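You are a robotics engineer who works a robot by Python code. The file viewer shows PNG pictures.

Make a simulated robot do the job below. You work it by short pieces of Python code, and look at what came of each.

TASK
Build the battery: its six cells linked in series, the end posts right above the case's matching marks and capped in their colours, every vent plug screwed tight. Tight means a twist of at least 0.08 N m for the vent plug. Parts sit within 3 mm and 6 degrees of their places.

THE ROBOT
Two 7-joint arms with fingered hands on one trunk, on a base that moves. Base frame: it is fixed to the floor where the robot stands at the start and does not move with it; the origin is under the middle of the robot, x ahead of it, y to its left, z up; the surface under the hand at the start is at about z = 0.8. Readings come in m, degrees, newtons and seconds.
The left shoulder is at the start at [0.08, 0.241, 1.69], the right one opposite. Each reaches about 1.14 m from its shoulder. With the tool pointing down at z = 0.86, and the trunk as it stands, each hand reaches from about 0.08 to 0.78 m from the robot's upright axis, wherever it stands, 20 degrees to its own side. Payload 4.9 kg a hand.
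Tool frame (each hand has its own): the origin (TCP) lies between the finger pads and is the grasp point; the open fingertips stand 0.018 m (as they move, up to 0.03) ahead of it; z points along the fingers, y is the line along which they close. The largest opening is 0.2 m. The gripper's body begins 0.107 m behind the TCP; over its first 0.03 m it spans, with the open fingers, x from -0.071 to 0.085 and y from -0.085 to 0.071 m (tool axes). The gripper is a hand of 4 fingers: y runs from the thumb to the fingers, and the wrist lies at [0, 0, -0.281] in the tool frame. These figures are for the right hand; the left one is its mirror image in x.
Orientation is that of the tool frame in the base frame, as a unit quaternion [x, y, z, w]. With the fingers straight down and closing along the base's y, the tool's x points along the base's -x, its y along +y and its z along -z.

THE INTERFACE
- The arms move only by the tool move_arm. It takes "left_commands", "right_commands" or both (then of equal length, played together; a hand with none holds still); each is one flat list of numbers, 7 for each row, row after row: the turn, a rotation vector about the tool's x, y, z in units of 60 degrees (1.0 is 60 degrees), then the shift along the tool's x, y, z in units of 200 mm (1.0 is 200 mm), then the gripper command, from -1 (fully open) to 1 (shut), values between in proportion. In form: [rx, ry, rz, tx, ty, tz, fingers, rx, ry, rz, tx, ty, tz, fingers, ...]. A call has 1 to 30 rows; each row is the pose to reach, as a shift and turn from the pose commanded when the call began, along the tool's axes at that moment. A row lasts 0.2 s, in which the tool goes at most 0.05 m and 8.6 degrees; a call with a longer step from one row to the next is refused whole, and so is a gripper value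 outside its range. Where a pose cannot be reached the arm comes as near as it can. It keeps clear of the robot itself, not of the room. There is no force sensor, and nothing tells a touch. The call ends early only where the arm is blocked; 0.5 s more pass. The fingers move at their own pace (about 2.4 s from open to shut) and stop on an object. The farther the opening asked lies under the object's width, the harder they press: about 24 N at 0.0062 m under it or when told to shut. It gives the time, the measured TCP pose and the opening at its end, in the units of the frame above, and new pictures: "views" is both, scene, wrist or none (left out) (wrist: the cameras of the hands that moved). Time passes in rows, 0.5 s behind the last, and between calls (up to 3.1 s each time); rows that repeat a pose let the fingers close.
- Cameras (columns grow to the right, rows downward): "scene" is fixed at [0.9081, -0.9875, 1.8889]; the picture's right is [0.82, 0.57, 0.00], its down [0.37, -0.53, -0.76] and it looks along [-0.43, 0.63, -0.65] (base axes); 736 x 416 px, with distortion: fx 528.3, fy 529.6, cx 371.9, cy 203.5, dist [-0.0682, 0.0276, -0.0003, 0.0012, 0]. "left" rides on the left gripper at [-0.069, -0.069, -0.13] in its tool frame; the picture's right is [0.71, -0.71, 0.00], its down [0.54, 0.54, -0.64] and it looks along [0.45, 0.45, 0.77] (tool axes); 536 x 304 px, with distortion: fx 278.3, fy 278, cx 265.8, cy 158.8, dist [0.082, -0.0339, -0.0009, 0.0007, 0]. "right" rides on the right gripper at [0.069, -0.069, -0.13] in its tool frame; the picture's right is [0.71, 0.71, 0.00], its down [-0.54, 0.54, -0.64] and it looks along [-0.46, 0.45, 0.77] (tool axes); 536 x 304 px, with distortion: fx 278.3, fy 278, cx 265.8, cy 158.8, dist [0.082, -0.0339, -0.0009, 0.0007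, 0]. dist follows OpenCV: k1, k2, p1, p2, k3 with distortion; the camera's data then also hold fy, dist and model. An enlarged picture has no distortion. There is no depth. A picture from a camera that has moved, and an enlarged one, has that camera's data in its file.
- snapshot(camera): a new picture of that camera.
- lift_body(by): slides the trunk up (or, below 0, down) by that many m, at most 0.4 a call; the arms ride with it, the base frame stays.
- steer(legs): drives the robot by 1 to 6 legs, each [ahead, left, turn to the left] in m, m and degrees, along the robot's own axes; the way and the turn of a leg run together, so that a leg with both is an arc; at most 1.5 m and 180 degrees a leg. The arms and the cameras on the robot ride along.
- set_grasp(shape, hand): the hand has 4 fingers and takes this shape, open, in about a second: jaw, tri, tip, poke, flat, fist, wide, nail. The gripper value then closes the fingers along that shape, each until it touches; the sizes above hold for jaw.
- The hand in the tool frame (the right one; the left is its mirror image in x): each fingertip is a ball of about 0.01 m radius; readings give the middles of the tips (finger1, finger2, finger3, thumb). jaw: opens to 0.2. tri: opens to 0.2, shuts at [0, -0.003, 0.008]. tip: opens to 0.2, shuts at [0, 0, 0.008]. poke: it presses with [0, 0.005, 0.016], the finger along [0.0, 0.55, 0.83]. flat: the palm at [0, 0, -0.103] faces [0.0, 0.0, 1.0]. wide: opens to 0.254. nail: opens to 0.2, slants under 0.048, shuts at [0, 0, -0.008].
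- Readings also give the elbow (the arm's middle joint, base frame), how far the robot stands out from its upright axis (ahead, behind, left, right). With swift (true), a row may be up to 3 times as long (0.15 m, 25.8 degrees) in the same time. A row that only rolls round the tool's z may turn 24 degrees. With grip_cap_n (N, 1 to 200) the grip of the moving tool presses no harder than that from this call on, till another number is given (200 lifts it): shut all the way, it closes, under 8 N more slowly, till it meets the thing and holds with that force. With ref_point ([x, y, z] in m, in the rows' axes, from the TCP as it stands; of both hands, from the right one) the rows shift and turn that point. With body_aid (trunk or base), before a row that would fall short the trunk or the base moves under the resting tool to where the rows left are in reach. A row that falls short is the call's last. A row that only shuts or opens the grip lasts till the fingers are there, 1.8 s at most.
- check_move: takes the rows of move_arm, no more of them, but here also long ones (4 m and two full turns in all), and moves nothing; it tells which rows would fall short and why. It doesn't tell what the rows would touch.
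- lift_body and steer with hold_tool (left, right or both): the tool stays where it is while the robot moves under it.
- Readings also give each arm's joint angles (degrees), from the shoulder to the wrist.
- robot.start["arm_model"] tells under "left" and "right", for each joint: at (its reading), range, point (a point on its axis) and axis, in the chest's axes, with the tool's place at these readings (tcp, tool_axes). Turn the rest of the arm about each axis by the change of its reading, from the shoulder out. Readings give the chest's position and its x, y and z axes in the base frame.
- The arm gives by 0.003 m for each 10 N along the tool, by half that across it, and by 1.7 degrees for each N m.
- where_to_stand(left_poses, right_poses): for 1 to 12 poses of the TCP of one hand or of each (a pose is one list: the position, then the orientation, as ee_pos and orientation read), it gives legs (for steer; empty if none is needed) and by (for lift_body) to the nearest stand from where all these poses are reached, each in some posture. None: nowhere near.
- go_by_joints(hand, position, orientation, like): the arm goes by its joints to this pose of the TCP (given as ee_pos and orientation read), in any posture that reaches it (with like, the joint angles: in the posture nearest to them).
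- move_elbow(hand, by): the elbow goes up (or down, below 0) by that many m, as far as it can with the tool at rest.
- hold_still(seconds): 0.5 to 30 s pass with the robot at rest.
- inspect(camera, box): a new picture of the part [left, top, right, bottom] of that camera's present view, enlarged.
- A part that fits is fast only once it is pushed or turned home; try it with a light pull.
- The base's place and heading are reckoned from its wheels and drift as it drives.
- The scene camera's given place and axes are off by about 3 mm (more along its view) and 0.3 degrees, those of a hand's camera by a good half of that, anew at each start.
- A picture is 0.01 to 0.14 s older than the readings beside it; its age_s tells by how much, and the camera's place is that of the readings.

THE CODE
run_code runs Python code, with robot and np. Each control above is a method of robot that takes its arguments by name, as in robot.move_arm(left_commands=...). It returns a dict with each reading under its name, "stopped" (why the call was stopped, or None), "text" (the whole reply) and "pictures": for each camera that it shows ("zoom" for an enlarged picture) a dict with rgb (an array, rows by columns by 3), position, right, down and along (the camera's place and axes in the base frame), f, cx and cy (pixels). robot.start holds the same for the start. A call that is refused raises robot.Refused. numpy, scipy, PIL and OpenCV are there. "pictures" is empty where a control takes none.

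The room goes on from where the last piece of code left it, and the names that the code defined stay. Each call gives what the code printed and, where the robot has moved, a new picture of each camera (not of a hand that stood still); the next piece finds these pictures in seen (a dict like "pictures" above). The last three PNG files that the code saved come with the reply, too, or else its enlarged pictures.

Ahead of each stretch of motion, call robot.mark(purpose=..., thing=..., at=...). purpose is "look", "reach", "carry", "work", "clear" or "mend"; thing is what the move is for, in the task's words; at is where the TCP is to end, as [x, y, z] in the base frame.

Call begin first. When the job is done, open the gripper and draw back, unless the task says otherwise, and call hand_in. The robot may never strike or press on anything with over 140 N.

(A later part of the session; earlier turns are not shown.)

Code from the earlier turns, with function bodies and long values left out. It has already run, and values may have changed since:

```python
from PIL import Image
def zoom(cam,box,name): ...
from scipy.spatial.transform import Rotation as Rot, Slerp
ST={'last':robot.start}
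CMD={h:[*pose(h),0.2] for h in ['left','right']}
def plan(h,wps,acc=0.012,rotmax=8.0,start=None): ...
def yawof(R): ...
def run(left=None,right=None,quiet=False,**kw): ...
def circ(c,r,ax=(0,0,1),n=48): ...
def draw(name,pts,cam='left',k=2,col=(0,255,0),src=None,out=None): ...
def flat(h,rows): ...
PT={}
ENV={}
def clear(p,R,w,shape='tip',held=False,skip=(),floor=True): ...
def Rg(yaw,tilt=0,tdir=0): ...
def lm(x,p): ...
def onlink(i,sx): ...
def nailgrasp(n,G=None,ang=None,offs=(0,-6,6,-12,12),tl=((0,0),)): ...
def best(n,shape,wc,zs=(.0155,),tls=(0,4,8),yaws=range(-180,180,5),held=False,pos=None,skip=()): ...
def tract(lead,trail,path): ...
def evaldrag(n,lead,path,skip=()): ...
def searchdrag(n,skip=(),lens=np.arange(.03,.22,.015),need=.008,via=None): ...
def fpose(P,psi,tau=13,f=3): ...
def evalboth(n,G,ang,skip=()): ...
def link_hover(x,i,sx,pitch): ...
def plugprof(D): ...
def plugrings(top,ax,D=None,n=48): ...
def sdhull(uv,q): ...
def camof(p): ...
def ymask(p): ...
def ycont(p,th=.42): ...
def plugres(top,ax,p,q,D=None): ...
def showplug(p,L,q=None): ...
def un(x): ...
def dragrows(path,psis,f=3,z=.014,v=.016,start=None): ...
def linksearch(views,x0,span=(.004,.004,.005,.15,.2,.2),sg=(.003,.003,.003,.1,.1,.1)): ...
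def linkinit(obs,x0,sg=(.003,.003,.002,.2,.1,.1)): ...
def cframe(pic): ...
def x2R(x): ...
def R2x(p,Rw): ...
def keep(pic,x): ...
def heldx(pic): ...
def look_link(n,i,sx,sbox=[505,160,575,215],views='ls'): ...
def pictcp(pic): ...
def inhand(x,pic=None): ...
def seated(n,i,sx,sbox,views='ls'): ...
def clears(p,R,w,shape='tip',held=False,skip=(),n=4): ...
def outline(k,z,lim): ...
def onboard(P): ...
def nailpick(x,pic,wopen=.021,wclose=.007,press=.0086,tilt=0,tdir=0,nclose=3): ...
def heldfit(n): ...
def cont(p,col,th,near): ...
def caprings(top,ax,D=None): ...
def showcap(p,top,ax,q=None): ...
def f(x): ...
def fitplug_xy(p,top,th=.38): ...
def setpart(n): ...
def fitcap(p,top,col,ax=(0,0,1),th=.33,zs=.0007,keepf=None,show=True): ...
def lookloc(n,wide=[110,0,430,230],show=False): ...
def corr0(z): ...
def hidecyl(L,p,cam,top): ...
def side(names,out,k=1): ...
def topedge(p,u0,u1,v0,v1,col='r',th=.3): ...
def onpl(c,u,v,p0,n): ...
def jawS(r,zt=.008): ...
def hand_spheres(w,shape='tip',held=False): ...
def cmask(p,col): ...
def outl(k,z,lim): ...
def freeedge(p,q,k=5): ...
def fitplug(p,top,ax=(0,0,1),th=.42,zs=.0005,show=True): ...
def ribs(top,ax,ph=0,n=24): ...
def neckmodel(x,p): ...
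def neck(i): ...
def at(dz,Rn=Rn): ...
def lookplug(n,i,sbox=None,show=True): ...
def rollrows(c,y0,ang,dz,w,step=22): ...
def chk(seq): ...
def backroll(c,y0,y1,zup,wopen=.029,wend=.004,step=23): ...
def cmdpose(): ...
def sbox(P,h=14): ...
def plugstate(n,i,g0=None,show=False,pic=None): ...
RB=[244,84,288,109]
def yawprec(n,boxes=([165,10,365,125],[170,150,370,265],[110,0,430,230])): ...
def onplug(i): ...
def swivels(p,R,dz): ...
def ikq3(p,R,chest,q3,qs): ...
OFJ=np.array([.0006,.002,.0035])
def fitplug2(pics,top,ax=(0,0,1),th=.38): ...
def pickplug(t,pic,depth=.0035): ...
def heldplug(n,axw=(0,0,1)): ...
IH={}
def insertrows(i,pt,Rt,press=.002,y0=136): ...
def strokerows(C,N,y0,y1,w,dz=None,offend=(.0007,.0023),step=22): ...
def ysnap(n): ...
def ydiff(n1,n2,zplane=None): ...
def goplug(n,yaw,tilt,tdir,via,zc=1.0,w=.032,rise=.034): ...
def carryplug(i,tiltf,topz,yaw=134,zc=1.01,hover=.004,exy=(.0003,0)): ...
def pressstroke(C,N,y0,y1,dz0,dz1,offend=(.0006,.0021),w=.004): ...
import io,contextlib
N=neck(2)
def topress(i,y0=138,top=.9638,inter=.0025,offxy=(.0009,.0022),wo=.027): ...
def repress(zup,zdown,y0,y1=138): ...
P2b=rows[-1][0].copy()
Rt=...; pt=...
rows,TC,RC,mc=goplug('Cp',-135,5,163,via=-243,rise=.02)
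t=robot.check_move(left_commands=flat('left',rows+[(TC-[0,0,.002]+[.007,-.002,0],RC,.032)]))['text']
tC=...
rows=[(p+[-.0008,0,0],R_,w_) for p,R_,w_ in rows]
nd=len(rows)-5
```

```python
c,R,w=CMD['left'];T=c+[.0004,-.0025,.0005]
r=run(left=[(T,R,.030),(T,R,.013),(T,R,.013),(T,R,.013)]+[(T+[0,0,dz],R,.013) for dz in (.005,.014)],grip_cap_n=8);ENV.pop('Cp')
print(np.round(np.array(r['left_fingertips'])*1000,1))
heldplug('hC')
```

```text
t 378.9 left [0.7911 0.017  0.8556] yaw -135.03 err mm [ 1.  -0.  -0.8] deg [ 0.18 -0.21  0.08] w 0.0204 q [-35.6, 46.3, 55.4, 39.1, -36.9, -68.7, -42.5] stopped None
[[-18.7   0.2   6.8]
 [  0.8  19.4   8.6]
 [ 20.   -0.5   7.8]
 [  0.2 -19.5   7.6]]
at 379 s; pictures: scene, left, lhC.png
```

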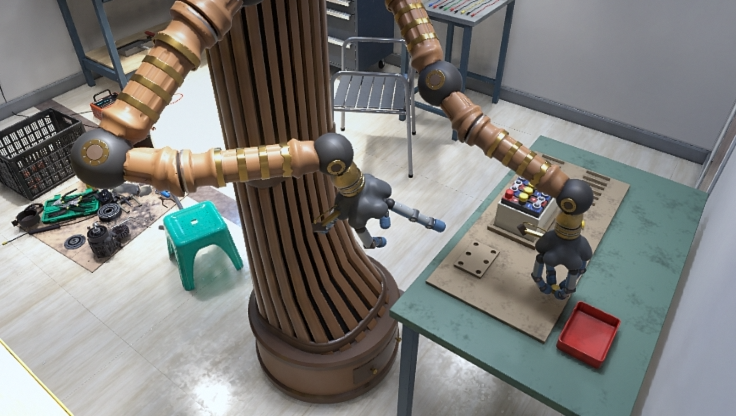

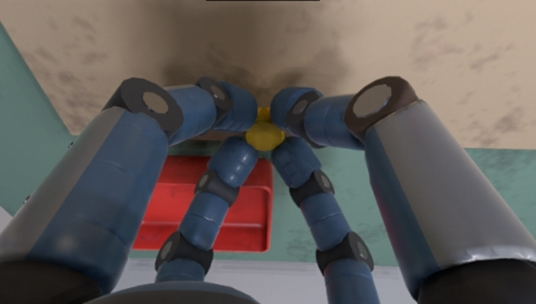

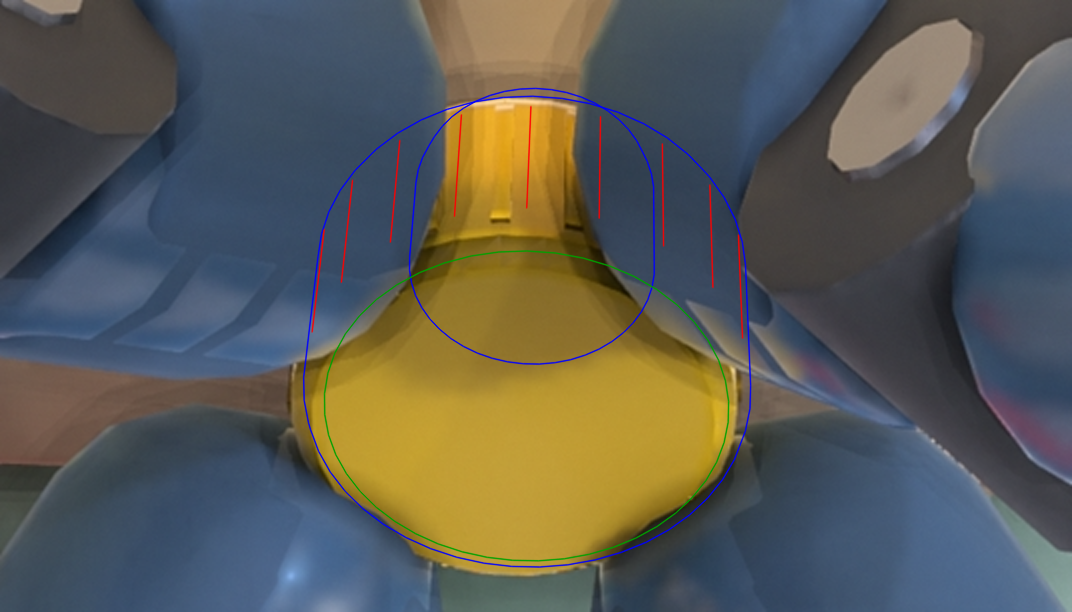

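```python
def carryplug2(i,tiltf,topz,y0,yaw=134,zc=1.01,hover=.004,exy=(.0003,0)):
    c,R0,w=CMD['left'];axt=R0.inv().apply([0,0,1])*tiltf+np.array([0,0,-1])*(1-tiltf);axt/=np.linalg.norm(axt)
    foot=np.array([*exy,.008])-axt*(.0215-(.008-topz));IH.update(axt=axt,foot=foot,topz=topz)
    R=Rg(yaw);R=Rot.from_rotvec(np.cross(R.apply(axt),[0,0,1]))*R;N=neck(i);Hc=N+[0,0,hover]-R.apply(foot)+OFJ
    Rzz=lambda a:Rot.from_euler('z',a,degrees=True);D=yaw-y0
    E=(Rzz(D)*R0).inv()*R;Rf=lambda f:Rzz(D*f)*R0*Rot.from_rotvec(E.as_rotvec()*f)
    A=np.r_[c[:2]+(Hc-c)[:2]*.2,zc];H2=Hc+[0,0,.03];M=(A+H2)/2;M[2]=zc+.008
    rows=plan('left',[dict(p=A,R=Rf(.36),v=.042,b=.06),dict(p=M,R=Rf(.68),v=.042,b=.04),dict(p=H2,R=R,v=.04,b=.022),dict(p=Hc,v=.012)],acc=.01,rotmax=19)
    cl_=[clear(p-OFJ,R_,.02,'jaw')[:2] for p,R_,w_ in rows];cf=[round(float(min(f(np.array([p-OFJ+R_.apply(foot)])).min() for f in ENV.values()))-.007,3) for p,R_,w_ in rows];print(len(rows),min(cl_),cf,[round(yawof(R_)) for p,R_,w_ in rows])
    return rows,Hc,min(cl_)[0]
rows,Hc,mc=carryplug2(6,1,.0046,-135,134.5,exy=(.0002,-.0002))
N=neck(6);Rend=rows[-1][1]
for y in (128,131,134,137,140):
    R_=Rot.from_euler('z',y-134.5,degrees=True)*Rend
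    p=N+[0,0,-.0025]-R_.apply(IH['foot']);print(y,[clears(p,R_,w,'jaw',False,['neck6'],n=2) for w in (.020,.026)])
print(robot.check_move(left_commands=flat('left',rows))['text'][:100])
```

```text
20 (0.0047, 'plug5') [0.052, 0.058, 0.072, 0.095, 0.123, 0.123, 0.11, 0.092, 0.072, 0.053, 0.046, 0.037, 0.03, 0.028, 0.019, 0.016, 0.018, 0.015, 0.006, -0.002] [-130, -120, -106, -89, -70, -52, -34, -16, 2, 20, 38, 56, 75, 93, 110, 123, 132, 134, 134, 134]
128 [[(-0.2, 'plug5', 'f3s2'), (9.7, 'neck5', 'f3s2')], [(-0.6, 'plug5', 'f3s2'), (9.2, 'capB', 'f2s2')]]
131 [[(0.7, 'plug5', 'f3s2'), (10.3, 'neck5', 'f3s2')], [(0.5, 'plug5', 'f3s2'), (10.2, 'capB', 'f2s2')]]
134 [[(1.0, 'plug5', 'f2s2'), (10.6, 'capB', 'f1s2')], [(0.9, 'plug5', 'f2s2'), (10.1, 'capB', 'f1s2')]]
137 [[(0.1, 'plug5', 'f2s2'), (9.5, 'capB', 'f1s2')], [(-0.2, 'plug5', 'f2s2'), (8.8, 'capB', 'f1s2')]]
140 [[(-0.9, 'plug5', 'f2s2'), (8.5, 'capB', 'f1s2')], [(-1.3, 'plug5', 'f2s2'), (7.6, 'capB', 'f1s2')]]
every row is in reach
left fingertips at the last pose, as now bent (base frame): [[0.603, 0.366, 0.
at 379 s; pictures: scene
```

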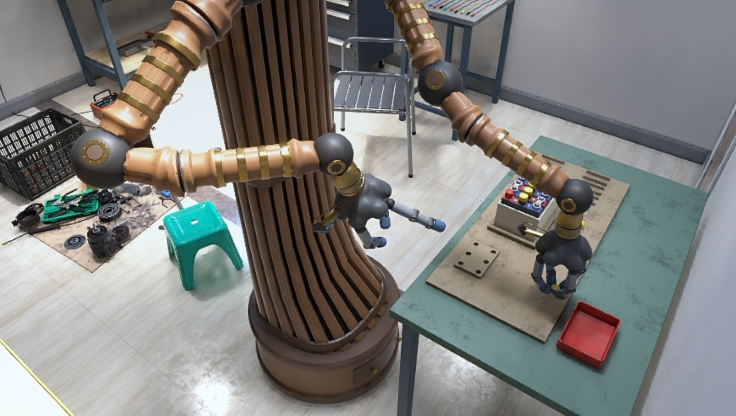

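```python
rows,Hc,mc=carryplug2(6,1,.0046,-135,133,exy=(.0002,-.0002))
robot.mark(purpose='carry',thing='vent plug',at=[float(v) for v in Hc-[0,0,.007]])
run(left=rows,swift=True)
print(np.round(np.array(ST['last']['left_fingertips'])*1000,1))
pt,Rt=lookloc('6a');print(pt,CMD['left'][0]-pt,yawof(Rt),'foot-neck',((pt+Rt.apply(IH['foot'])-N)*1000).round(1));zoom('scene',sbox(N+[0,0,.008],26),'s6a')
ax=Rt.apply(IH['axt']);top=pt+Rt.apply(IH['foot'])+ax*.0215;print(ax)
showplug('s6a',[(top,ax)]);im=np.array(Image.open('s6a.png'));draw('s6a',[circ(N,.0109,(0,0,1)),circ(N,.0075,(0,0,1))],'scene',src=im);heldplug('hC2')
```

```text
20 (0.0048, 'plug5') [0.052, 0.058, 0.072, 0.095, 0.123, 0.123, 0.11, 0.092, 0.072, 0.053, 0.046, 0.037, 0.03, 0.028, 0.019, 0.016, 0.018, 0.015, 0.006, -0.002] [-130, -120, -106, -89, -71, -53, -35, -17, 1, 20, 38, 56, 74, 92, 109, 122, 131, 133, 133, 133]
t 383.2 left [0.6159 0.3531 0.9787] yaw 132.74 err mm [-0.6 -0.9  0.6] deg [ 0.32  0.03 -0.19] w 0.0211 q [-37.9, 62.8, 105.8, 95.5, -60.1, -83.3, 158.3] stopped None
[[-18.7   0.2   6.8]
 [  0.8  19.4   8.6]
 [ 20.   -0.5   7.8]
 [  0.2 -19.5   7.6]]
locate n 203 med 0.43 cam [-0.3  0.3  1.9] [-0.05  0.01 -0.41]
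[0.6149 0.3512 0.9766] [0.0016 0.0028 0.0015] 133.07026177902725 foot-neck [-1.1 -0.7  6. ]
[ 0.0049 -0.0035  1.    ]
at 383 s; pictures: scene, left, lb6a.png, s6a.png, lhC2.png
```

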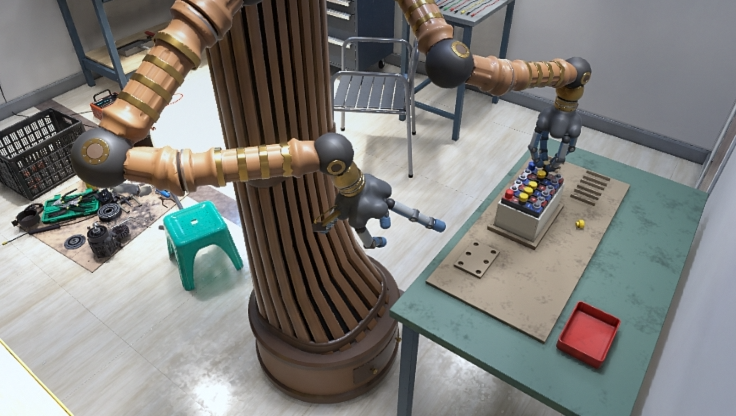

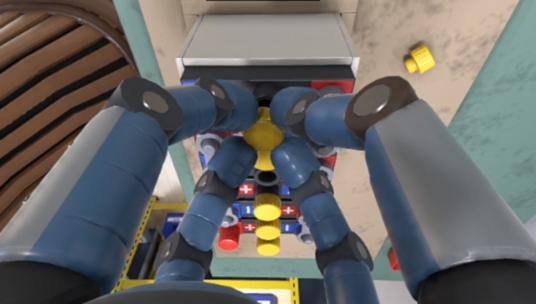

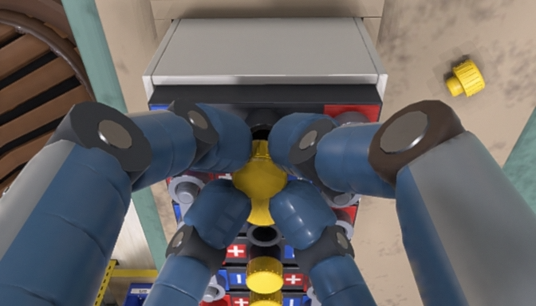

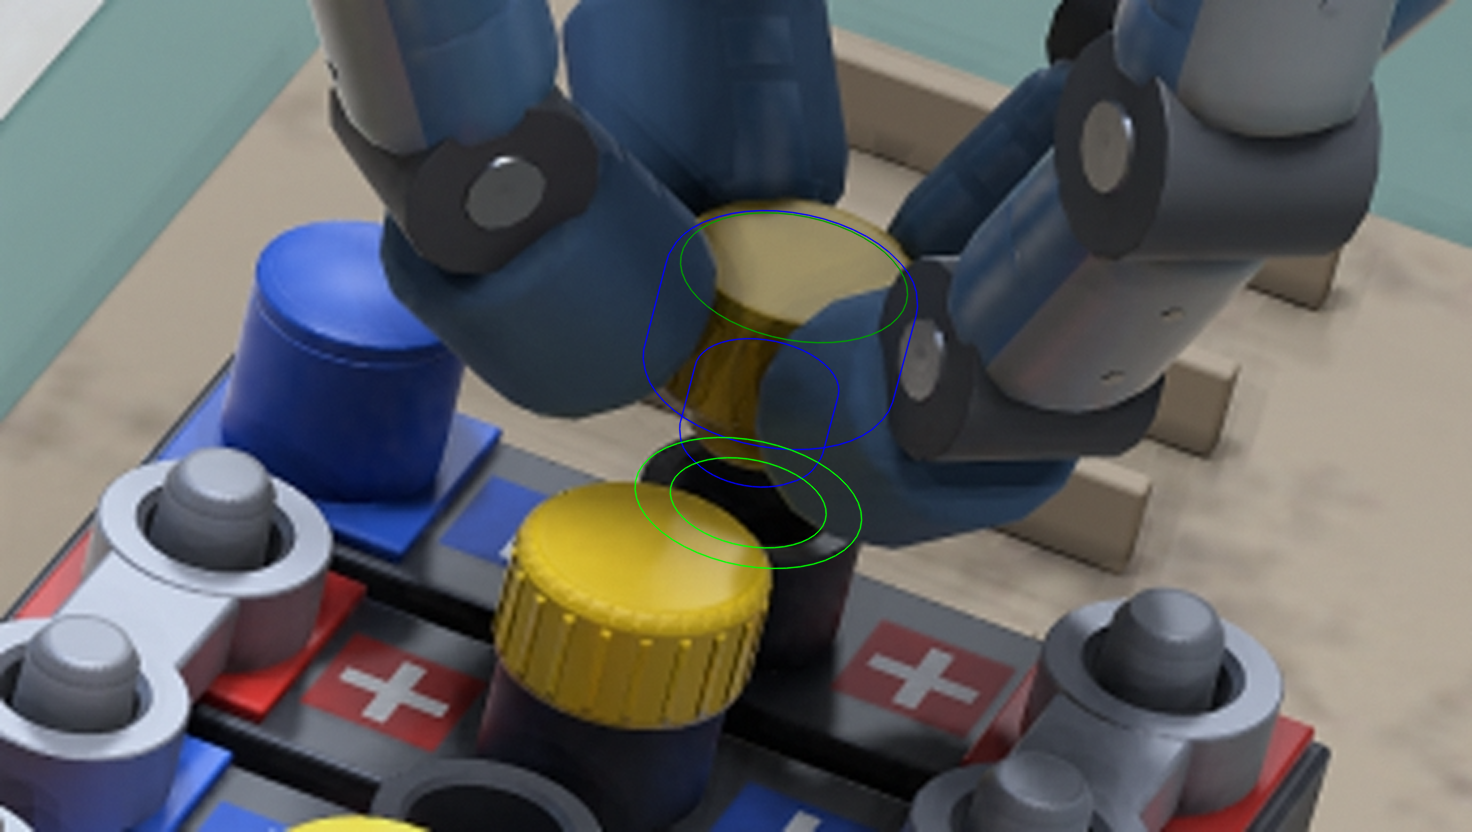

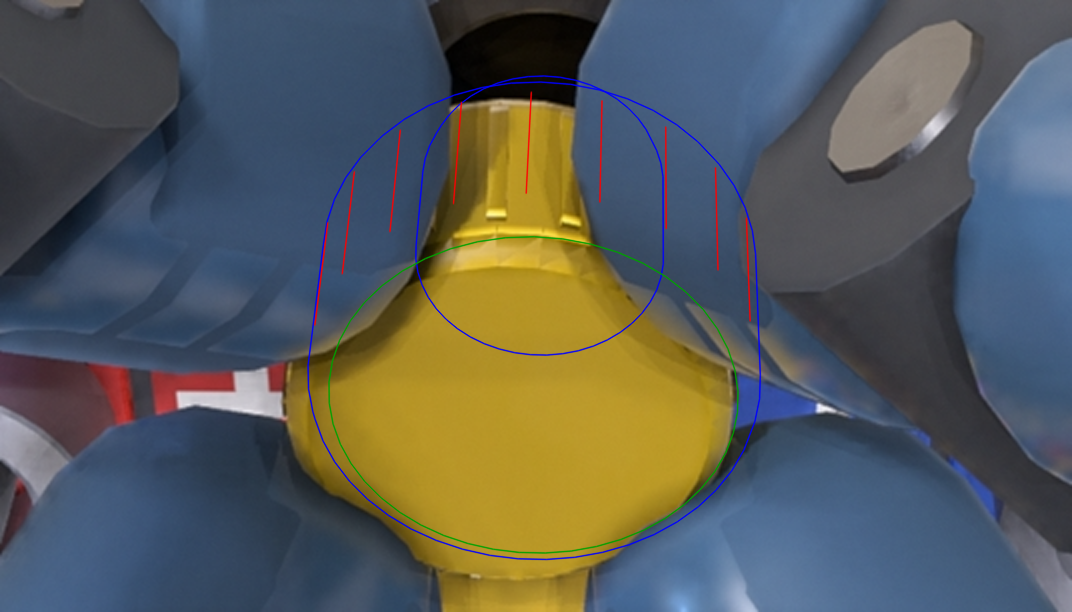

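```python
rows,C,off=insertrows(6,pt,Rt,press=0,y0=133)
rows=[(p+[0,-.0004,0],R_,w_) for p,R_,w_ in rows[:4]];rows[2]=(rows[2][0]+[0,0,.0008],)+rows[2][1:]
print(off,[np.round(p,4) for p,_,_ in rows])
r=run(left=rows,grip_cap_n=8)
print(np.round(np.array(r['left_fingertips'])*1000,1))
pt,Rt=lookloc('6b');print(pt,CMD['left'][0]-pt,yawof(Rt),'foot-neck',((pt+Rt.apply(IH['foot'])-N)*1000).round(1));plugstate('6b',6);heldplug('hC3')
showplug('sp6b',[(np.r_[N[:2],.9638],(0,0,1))])
```

```text
[0.0016 0.0028 0.0015] [array([0.6175, 0.3543, 0.9749]), array([0.6175, 0.3543, 0.9726]), array([0.6175, 0.3543, 0.9709]), array([0.6175, 0.3543, 0.9696])]
t 384.3 left [0.6161 0.3535 0.9684] yaw 132.59 err mm [-1.4 -0.8 -1.2] deg [ 0.37 -0.13 -0.33] w 0.021 q [-37.6, 62.2, 106.1, 94.3, -59.6, -82.6, 158.6] stopped None
[[-18.7   0.2   6.8]
 [  0.8  19.4   8.6]
 [ 20.   -0.5   7.8]
 [  0.2 -19.5   7.6]]
locate n 181 med 0.47 cam [-0.4  1.   1.5] [-0.06 -0.03  0.01]
[0.6163 0.3525 0.9679] [0.0012 0.0019 0.0017] 132.67993789095132 foot-neck [ 0.4  0.6 -2.7]
6b cell 6 gap mm 8.4 rib phase 5.6 amp 1.9
at 384 s; pictures: scene, left, lb6b.png, lhC3.png, sp6b.png
```

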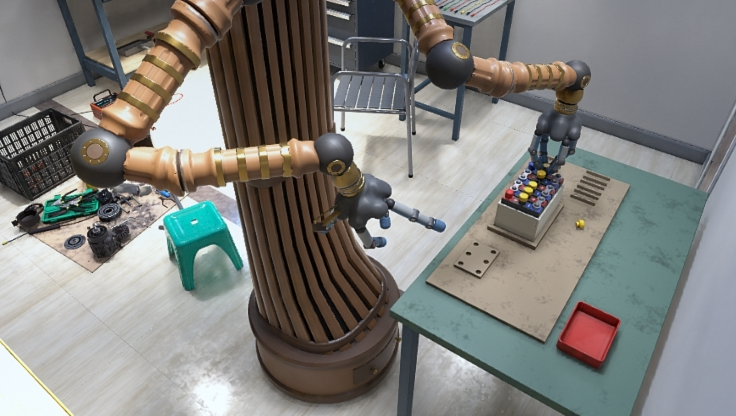

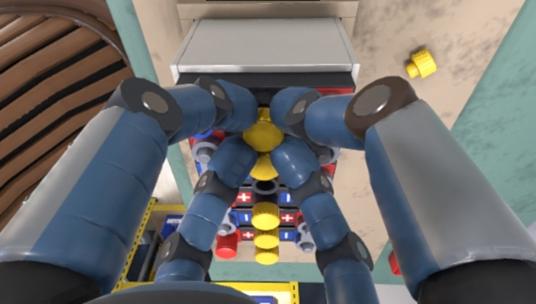

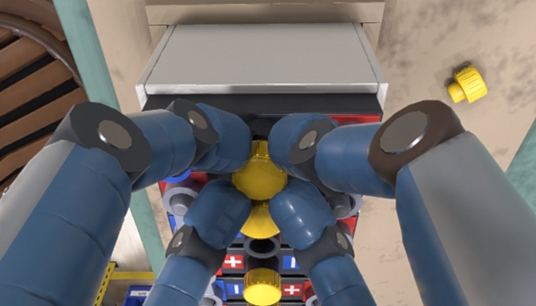

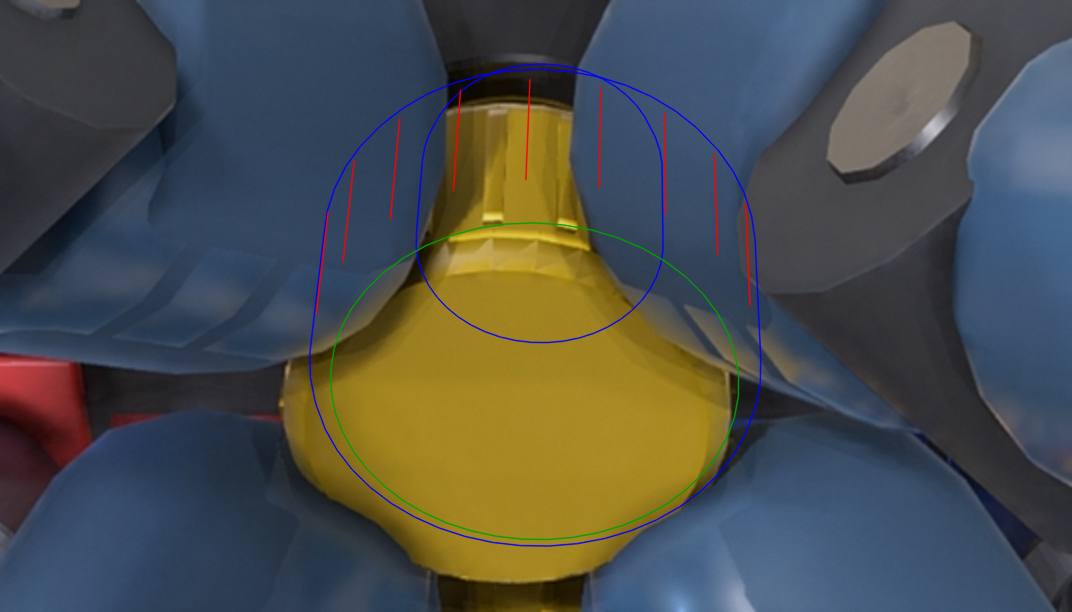

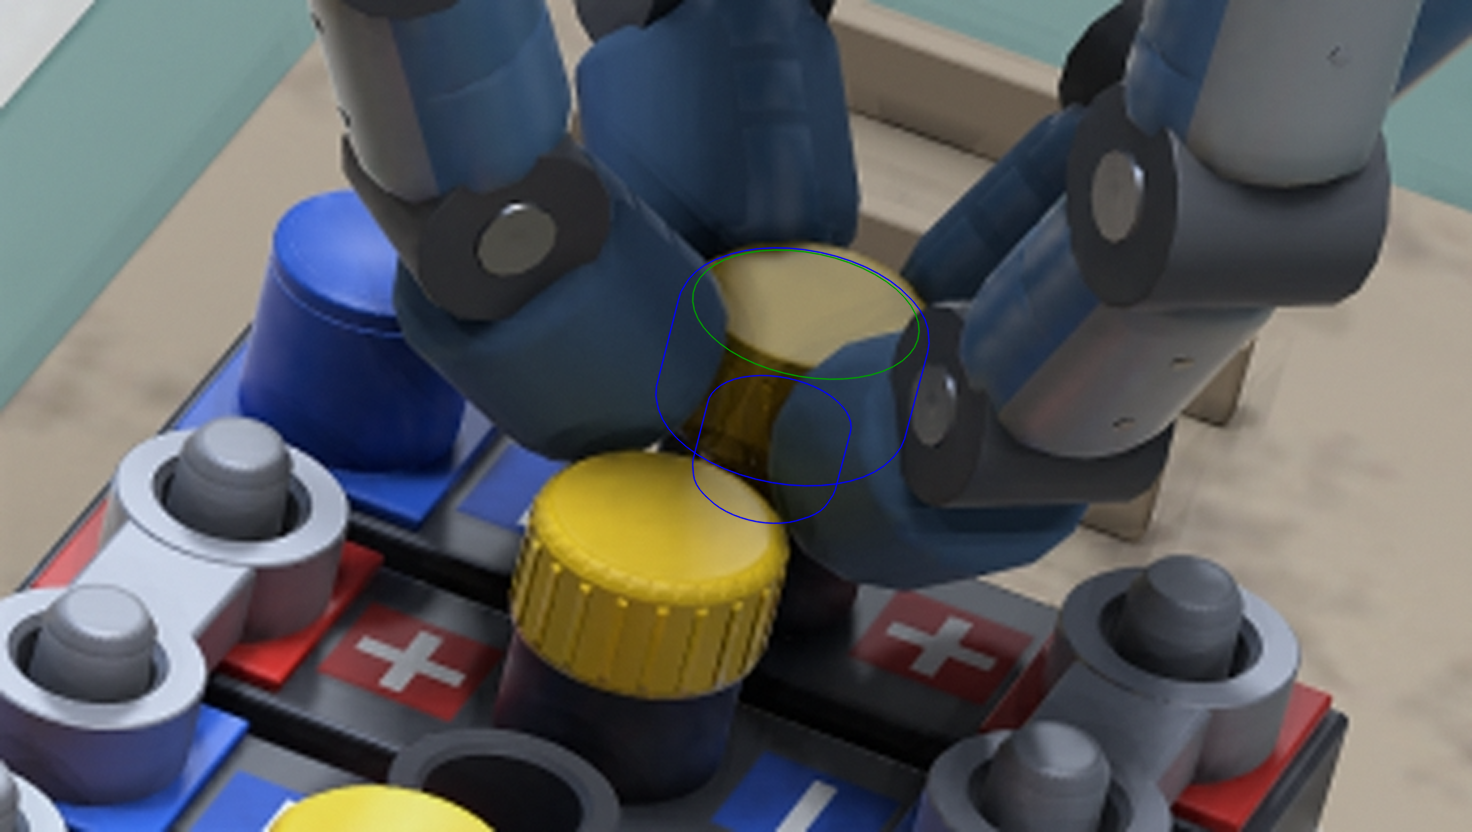

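```python
for y in (146,149,152):
    with contextlib.redirect_stdout(io.StringIO()): rows=topress(6,y0=y,offxy=(.0009,.0022))
    print(y,robot.check_move(left_commands=flat('left',rows))['text'][:160].split('\n')[0])
rows=topress(6,y0=146,offxy=(.0009,.0022))
for y in (-229,-233,-237):
    rr=rows[-1:]+pressstroke(rows[-1][0],N,146,y,-.003,-.007)
    print(y,robot.check_move(left_commands=flat('left',rr))['text'][:200].split('\n')[0])
```

```text
146 every row is in reach
149 every row is in reach
152 every row is in reach
[(0.9696, 0.027, (0.2, 'plug5')), (0.9736, 0.027, (0.9, 'plug6')), (0.9806, 0.027, (2.4, 'plug6')), (0.9872, 0.024, (5.4, 'plug6')), (0.9882, 0.014, (3.8, 'plug6')), (0.9882, 0.004, (2.9, 'plug6')), (0.9857, 0.004, (0.4, 'plug6')), (0.9827, 0.004, (-2.6, 'plug6'))]
-229 left hand would fall short: row 20 (row 20: the arm is stretched; short by 0.001 m and 201.0 degrees; another posture of the arm reaches the last pose; with body_aid the robot looks for a place from w
-233 left hand would fall short: row 20 (row 20: the arm is stretched; short by 0.001 m and 239.0 degrees; another posture of the arm reaches the last pose; with body_aid the robot looks for a place from w
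-237 every row is in reach
at 384 s; pictures: scene
```

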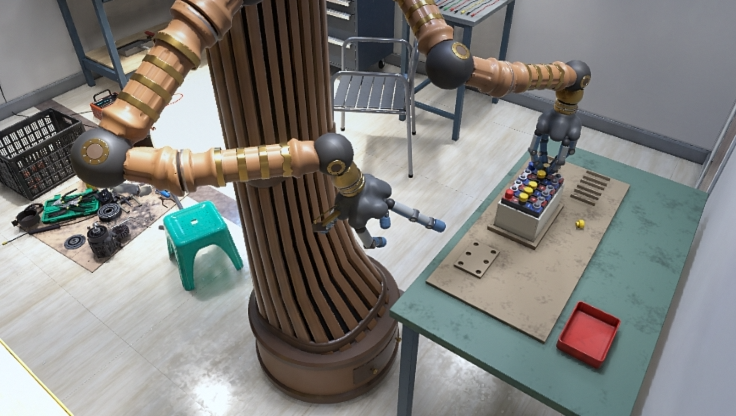

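```python
rows=topress(6,y0=148,offxy=(.0009,.0022))
c,R0,w=CMD['left'];sl=Slerp([0,1],Rot.concatenate([R0,Rg(148)]))
rows=[(p,sl(f),w_) for (p,R_,w_),f in zip(rows,(0,0,.2,.5,.8,1,1,1))];P6=rows[-1][0].copy()
print([clears(p-OFJ,R_,w_,'jaw',False,['neck6'],n=1)[0][:2] for p,R_,w_ in rows])
robot.mark(purpose='reach',thing='vent plug of cell 6',at=[float(v) for v in P6])
r=run(left=rows)
print(np.round(np.array(r['left_fingertips'])*1000,1))
pt,Rt=lookloc('6c');print(pt,CMD['left'][0]-pt,yawof(Rt),((pt-N)*1000).round(1));plugstate('6c',6);zoom('left',RB,'lr6c')
showplug('sp6c',[(np.r_[N[:2],.9638],(0,0,1))])
for y in (-232,-236):
    print(y,robot.check_move(left_commands=flat('left',pressstroke(P6,N,148,y,-.003,-.007)))['text'][:200].split('\n')[0])
```

```text
[(0.9696, 0.027, (0.2, 'plug5')), (0.9736, 0.027, (0.9, 'plug6')), (0.9806, 0.027, (2.4, 'plug6')), (0.9872, 0.024, (5.4, 'plug6')), (0.9882, 0.014, (3.8, 'plug6')), (0.9882, 0.004, (2.9, 'plug6')), (0.9857, 0.004, (0.4, 'plug6')), (0.9827, 0.004, (-2.6, 'plug6'))]
[(0.2, 'plug5'), (0.9, 'plug6'), (2.3, 'plug6'), (5.2, 'plug6'), (3.7, 'plug6'), (2.9, 'plug6'), (0.4, 'plug6'), (-2.6, 'plug6')]
t 387.3 left [0.6181 0.3525 0.9837] yaw 147.84 err mm [ 1.2 -1.   1. ] deg [-0.17 -0.19 -0.16] w 0.0035 q [-39.7, 67.0, 109.8, 97.9, -63.2, -75.3, 171.9] stopped None
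[[-12.7   0.2   9. ]
 [  0.1  11.9   8. ]
 [ 12.7   0.2   8.2]
 [ -0.3 -11.9   8.9]]
locate n 226 med 0.29 cam [-0.9  1.7  0.8] [-0.01  0.04 -0.05]
[0.616  0.3515 0.9819] [0.0009 0.002  0.0008] 147.9088479368038 [ 0.   0.2 37.3]
6c cell 6 gap mm 7.95 rib phase 13.0 amp 1.5
-232 every row is in reach
-236 every row is in reach
at 387 s; pictures: scene, left, lb6c.png, lr6c.png, sp6c.png
```

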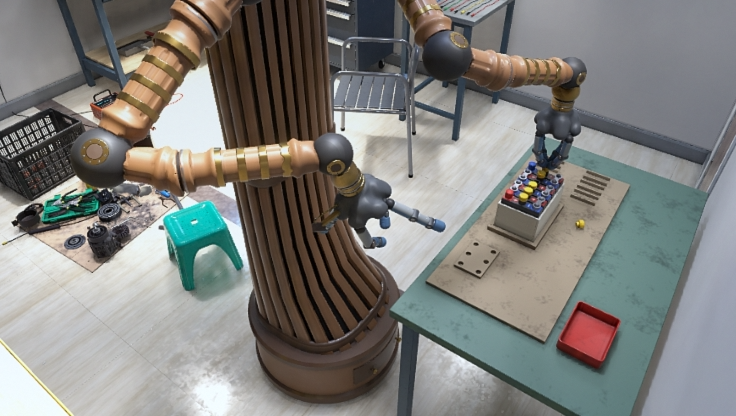

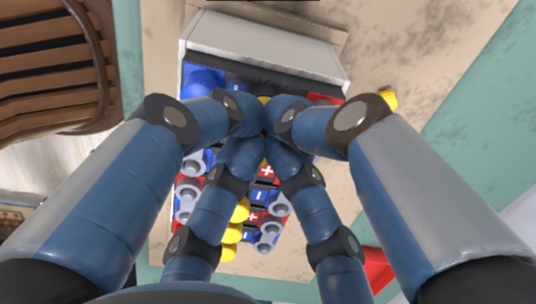

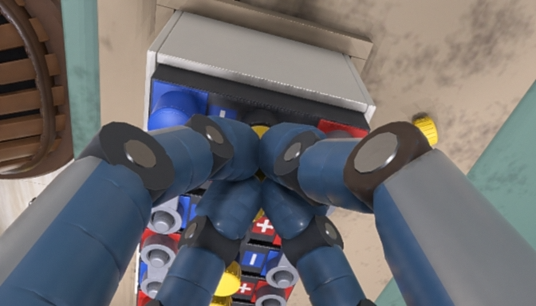

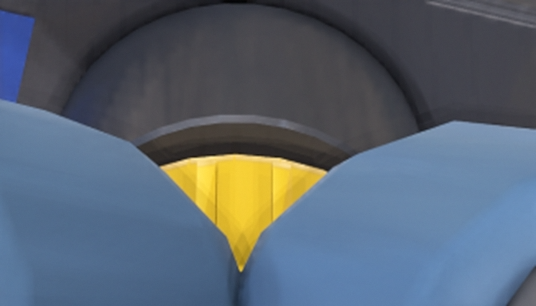

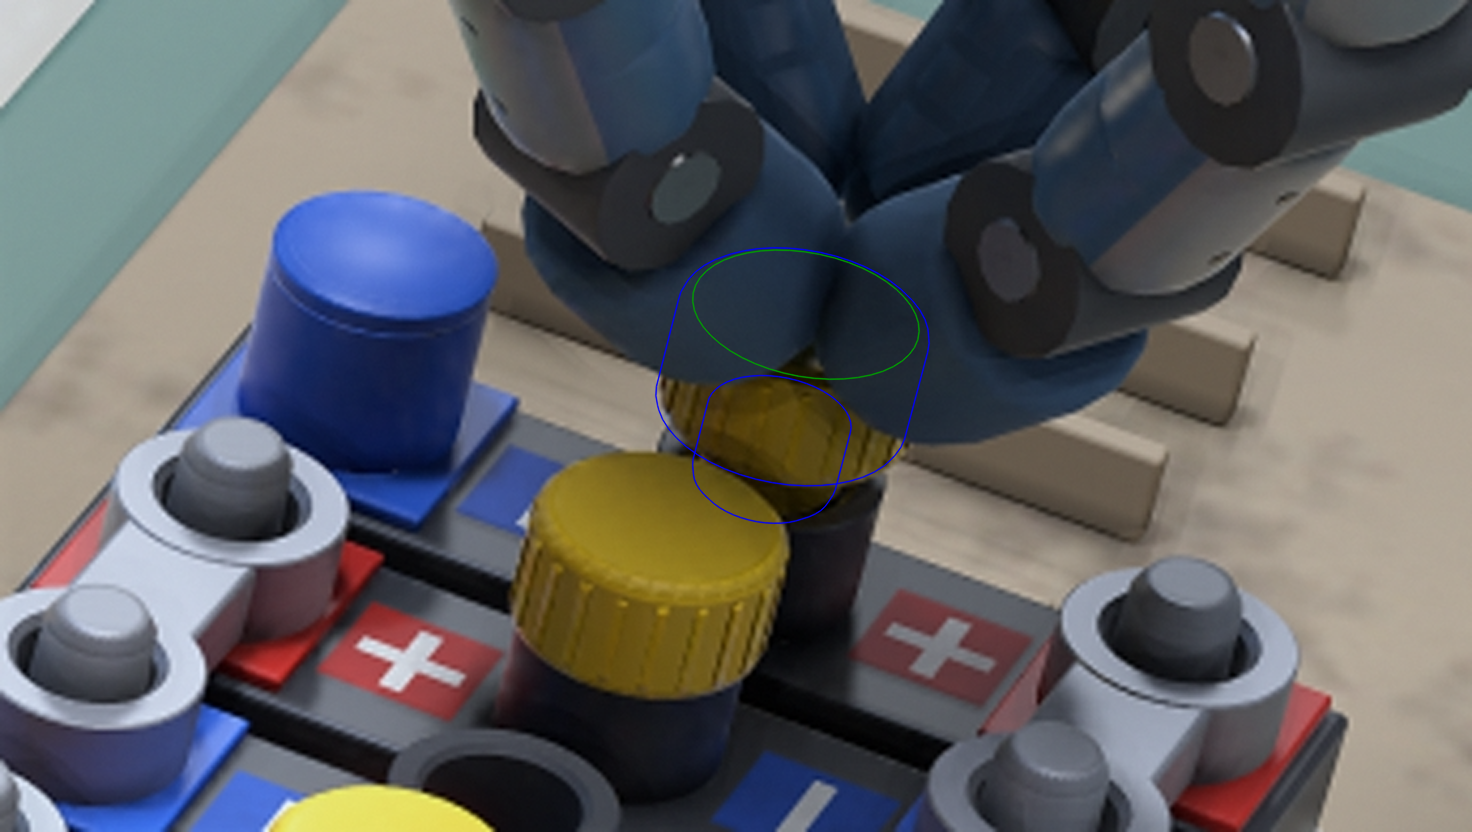

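```python
rows=pressstroke(P6,N,148,-233,-.0022,-.0032,offend=(.0007,.0021))
robot.mark(purpose='work',thing='vent plug of cell 6',at=[float(v) for v in rows[-1][0]])
r=run(left=rows)
print(np.round(np.array(r['left_fingertips'])*1000,1))
pt,Rt=lookloc('6d');print(pt,CMD['left'][0]-pt,yawof(Rt),((pt-N)*1000).round(1));g=plugstate('6d',6);zoom('left',RB,'lr6d');side(['lr6c','lr6d'],'cmp')
if .9772<pt[2]<.9800 and not r['stopped'] and 'short' not in r['text']:
    rows=repress(.9865,.9782,-233,148);P6b=rows[-1][0].copy()
    robot.mark(purpose='reach',thing='vent plug of cell 6',at=[float(v) for v in P6b])
    r=run(left=rows)
    pt,Rt=lookloc('6e');print(pt,CMD['left'][0]-pt,yawof(Rt),((pt-N)*1000).round(1));plugstate('6e',6);zoom('left',RB,'lr6e')
    if abs(pt[2]-.9785)<.0015 and np.abs(pt-N)[:2].max()<.002:
        rows=pressstroke(P6b,N,148,-233,-.0015,-.0042,offend=(.0007,.0022))
        robot.mark(purpose='work',thing='vent plug of cell 6',at=[float(v) for v in rows[-1][0]])
        r=run(left=rows)
        print(np.round(np.array(r['left_fingertips'])*1000,1))
        pt,Rt=lookloc('6f');print(pt,CMD['left'][0]-pt,yawof(Rt),((pt-N)*1000).round(1));plugstate('6f',6);zoom('left',RB,'lr6f');side(['lr6c','lr6d'],'cmp0');side(['lr6e','lr6f'],'cmp')
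```

```text
t 391.5 left [0.6181 0.3523 0.9783] yaw 126.92 err mm [ 1.4 -1.1  1. ] deg [ 0.1  -0.31 -0.08] w 0.0044 q [-17.7, 16.3, 36.3, 97.4, -10.1, -110.0, -164.1] stopped None
[[-12.9  -0.3   8.2]
 [  0.1  11.9   8. ]
 [ 13.7   0.1   8.6]
 [ -0.5 -12.1   8.2]]
locate n 163 med 0.32 cam [-0.7  0.8  1.5] [-0.04 -0.03 -0.01]
[0.6165 0.3515 0.9786] [ 0.0002  0.0019 -0.0013] 126.98862738549899 [ 0.5  0.2 34.1]
6d cell 6 gap mm 3.9 rib phase 18.1 amp 2.9
t 396.3 left [0.6162 0.3518 0.9776] yaw 147.84 err mm [-0.5 -1.6 -0.6] deg [-0.   -0.   -0.16] w 0.0047 q [-39.6, 66.8, 110.2, 97.3, -63.3, -74.7, 172.5] stopped None
locate n 207 med 0.36 cam [-1.8 -0.3  1.3] [ 0.01  0.35 -0.01]
[0.615  0.3498 0.9775] [0.0016 0.0036 0.0007] 148.13093225089995 [-0.9 -1.5 33. ]
6e cell 6 gap mm 4.0 rib phase 17.4 amp 2.2
t 400.6 left [0.6192 0.3505 0.9771] yaw 127.28 err mm [ 2.5 -3.   4.6] deg [-0.26 -0.26  0.28] w 0.0044 q [-17.3, 16.4, 36.2, 96.9, -9.6, -109.8, -163.6] stopped None
[[-11.2   0.2   8. ]
 [  3.   13.3   7.3]
 [ 14.2  -0.4   9.4]
 [  0.  -12.9   7.6]]
locate n 163 med 0.28 cam [-0.4  2.7  0.8] [-0.   -0.21  0.  ]
[0.6182 0.3491 0.9761] [-0.0015  0.0044 -0.0036] 127.30762580537224 [ 2.2 -2.2 31.6]
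6f cell 6 gap mm 1.35 rib phase 9.3 amp 1.5
at 401 s; pictures: scene, left, lr6f.png, cmp0.png, cmp.png
```

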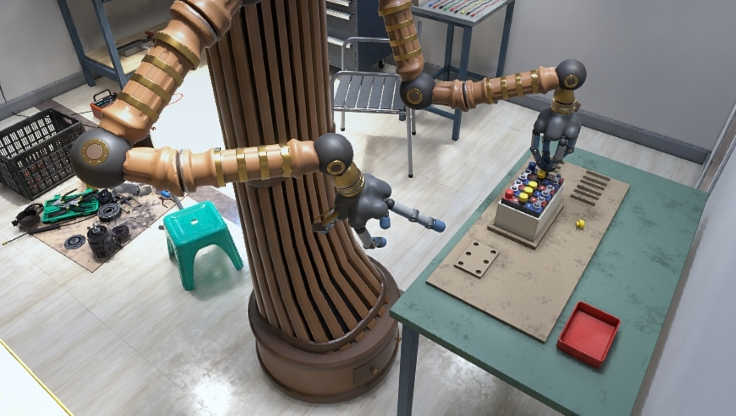

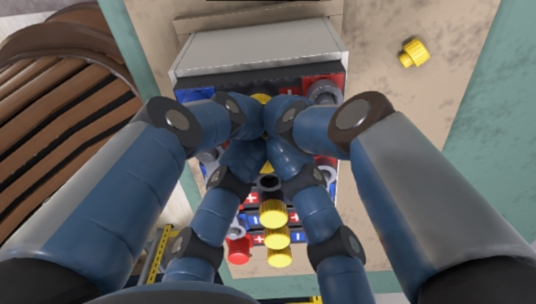

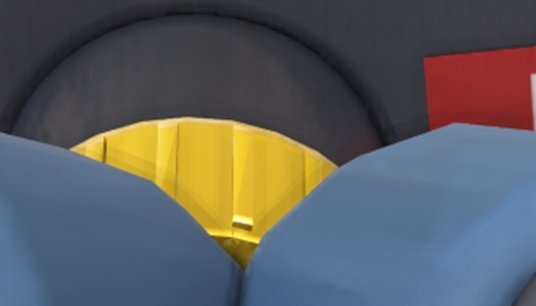

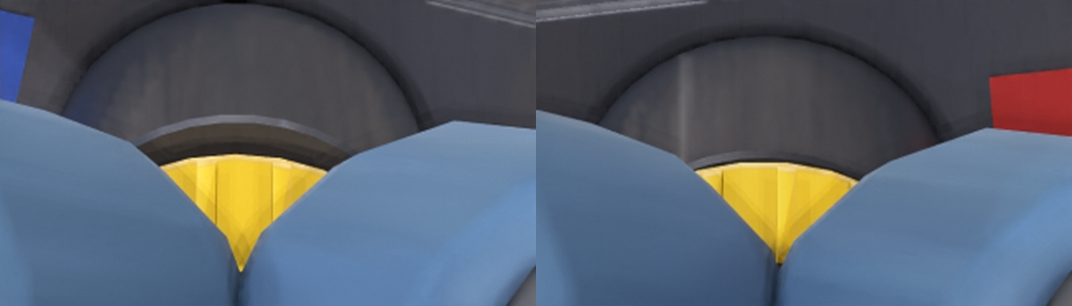

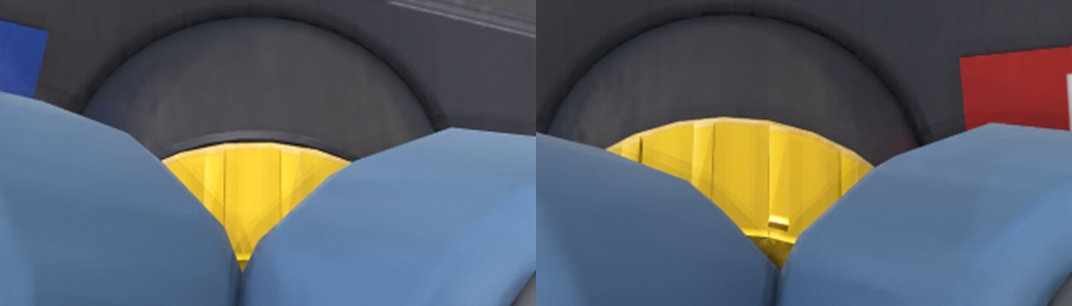

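```python
c=CMD['left'][0].copy();E=N[:2]+[.0003,.0022]
rows=[(np.r_[c[:2],.977],Rg(-233),.004),(np.r_[E,.982],Rg(-232),.004),(np.r_[E,.9825],Rg(-217),.004),(np.r_[E,.9805],Rg(-202),.004),(np.r_[E,.9765],Rg(-200),.004),(np.r_[E,.9735],Rg(-200),.004)]
print([clears(p-OFJ,R_,w_,'jaw',False,['neck6','plug6'],n=1)[0][:2] for p,R_,w_ in rows], clears(np.r_[N[:2],.9742],Rg(-200),.005,'jaw',False,['neck6','plug6'],n=1))
robot.mark(purpose='work',thing='vent plug of cell 6',at=[float(v) for v in rows[-1][0]])
r=run(left=rows)
print(np.round(np.array(r['left_fingertips'])*1000,1))
pt,Rt=lookloc('6g');print(pt,CMD['left'][0]-pt,yawof(Rt),((pt-N)*1000).round(1));plugstate('6g',6);zoom('left',RB,'lr6g')
```

```text
[(4.6, 'plug5'), (7.9, 'plug5'), (7.6, 'plug5'), (4.7, 'plug5'), (1.5, 'plug5'), (-1.0, 'plug5')] [(2.0, 'plug5', 'f2s2')]
t 402.3 left [0.6178 0.3534 0.9767] yaw 160.42 err mm [ 1.5 -0.1  3.2] deg [ 0.26 -0.51  0.42] w 0.0037 q [-22.5, 17.0, 42.6, 97.3, -11.9, -109.0, -132.4] stopped None
[[-12.8  -0.1   8.5]
 [ -1.2  14.2   8.6]
 [ 10.8   0.6   7.5]
 [  0.1 -12.5   8.9]]
locate n 304 med 0.27 cam [-1.9  0.9  0.4] [-0.05 -0.03 -0.03]
[0.6154 0.3509 0.9758] [ 0.0009  0.0026 -0.0023] 160.40285405685694 [-0.6 -0.4 31.2]
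6g cell 6 gap mm 1.35 rib phase 11.5 amp 1.5
at 402 s; pictures: scene, left, lb6g.png, sp6g.png, lr6g.png
```

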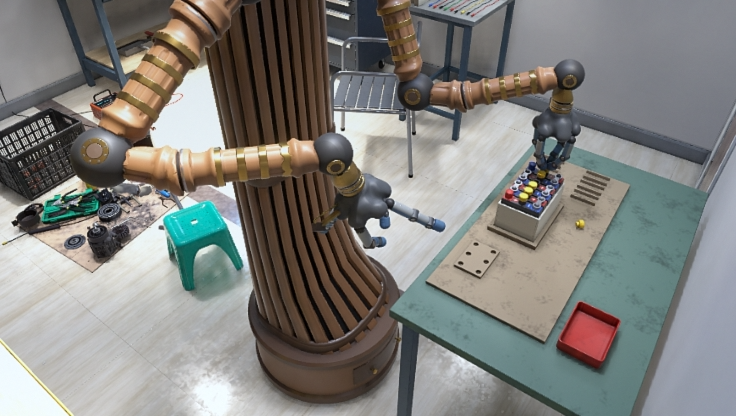

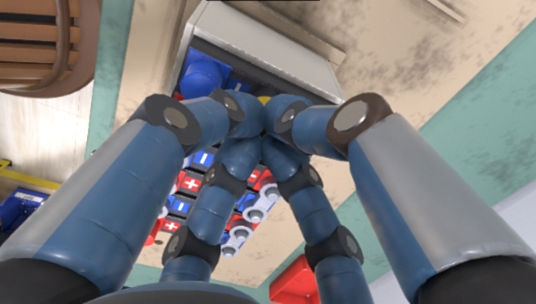

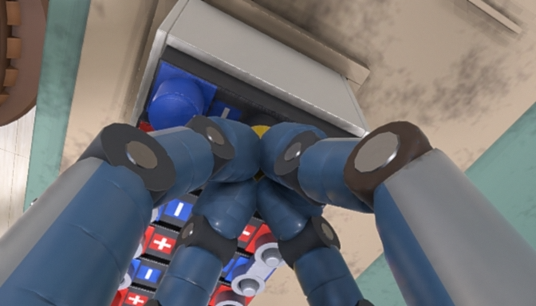

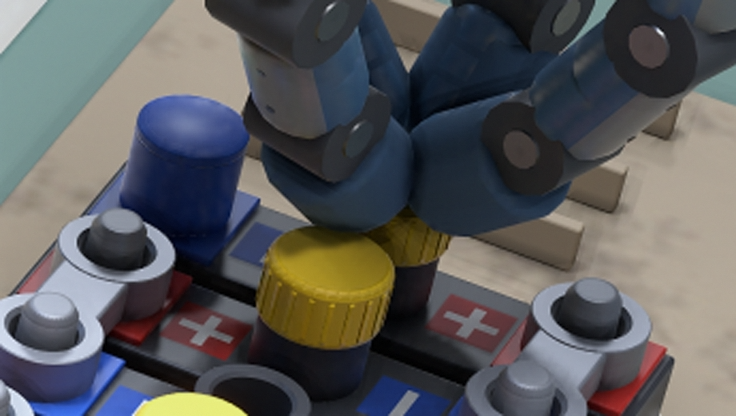

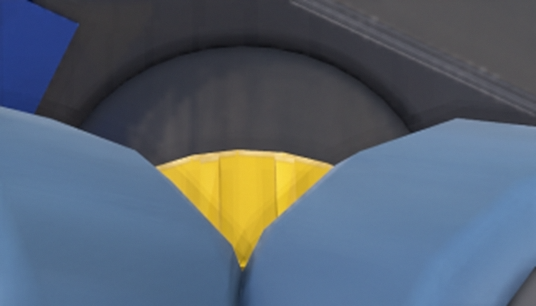

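```python
c=CMD['left'][0].copy();ysnap('6g');zoom('scene',sbox(N+[0,0,.006],12),'s6g')
rows=[(c+[0,0,-.0012],Rg(-204),.004)]+[(c+[0,0,-.0015],Rg(y),.004) for y in (-212,-220,-226,-229)]
r=run(left=rows)
print(np.round(np.array(r['left_fingertips'])*1000,1))
pt,Rt=lookloc('6h');print(pt,CMD['left'][0]-pt,yawof(Rt),((pt-N)*1000).round(1));plugstate('6h',6);zoom('left',RB,'lr6h');side(['lr6g','lr6h'],'cmp');zoom('scene',sbox(N+[0,0,.006],12),'s6h');side(['s6g','s6h'],'cmp0')
```

```text
t 403.9 left [0.6167 0.352  0.9754] yaw 131.33 err mm [ 0.4 -1.5  3.4] deg [ 0.02 -0.51  0.33] w 0.0033 q [-19.3, 16.5, 38.5, 97.1, -10.4, -109.4, -160.3] stopped None
[[-13.9   0.9   7.9]
 [ -0.5  14.    9.4]
 [ 10.3  -1.4   7.7]
 [ -0.1 -14.3   9.3]]
locate n 161 med 0.32 cam [-0.3  0.4  0.8] [-0.04  0.01 -0.1 ]
[0.6166 0.3507 0.9756] [-0.0003  0.0028 -0.0036] 131.3713436346488 [ 0.6 -0.6 31.1]
6h cell 6 gap mm 1.2 rib phase 11.1 amp 1.7
at 404 s; pictures: scene, left, cmp.png, s6h.png, cmp0.png
```

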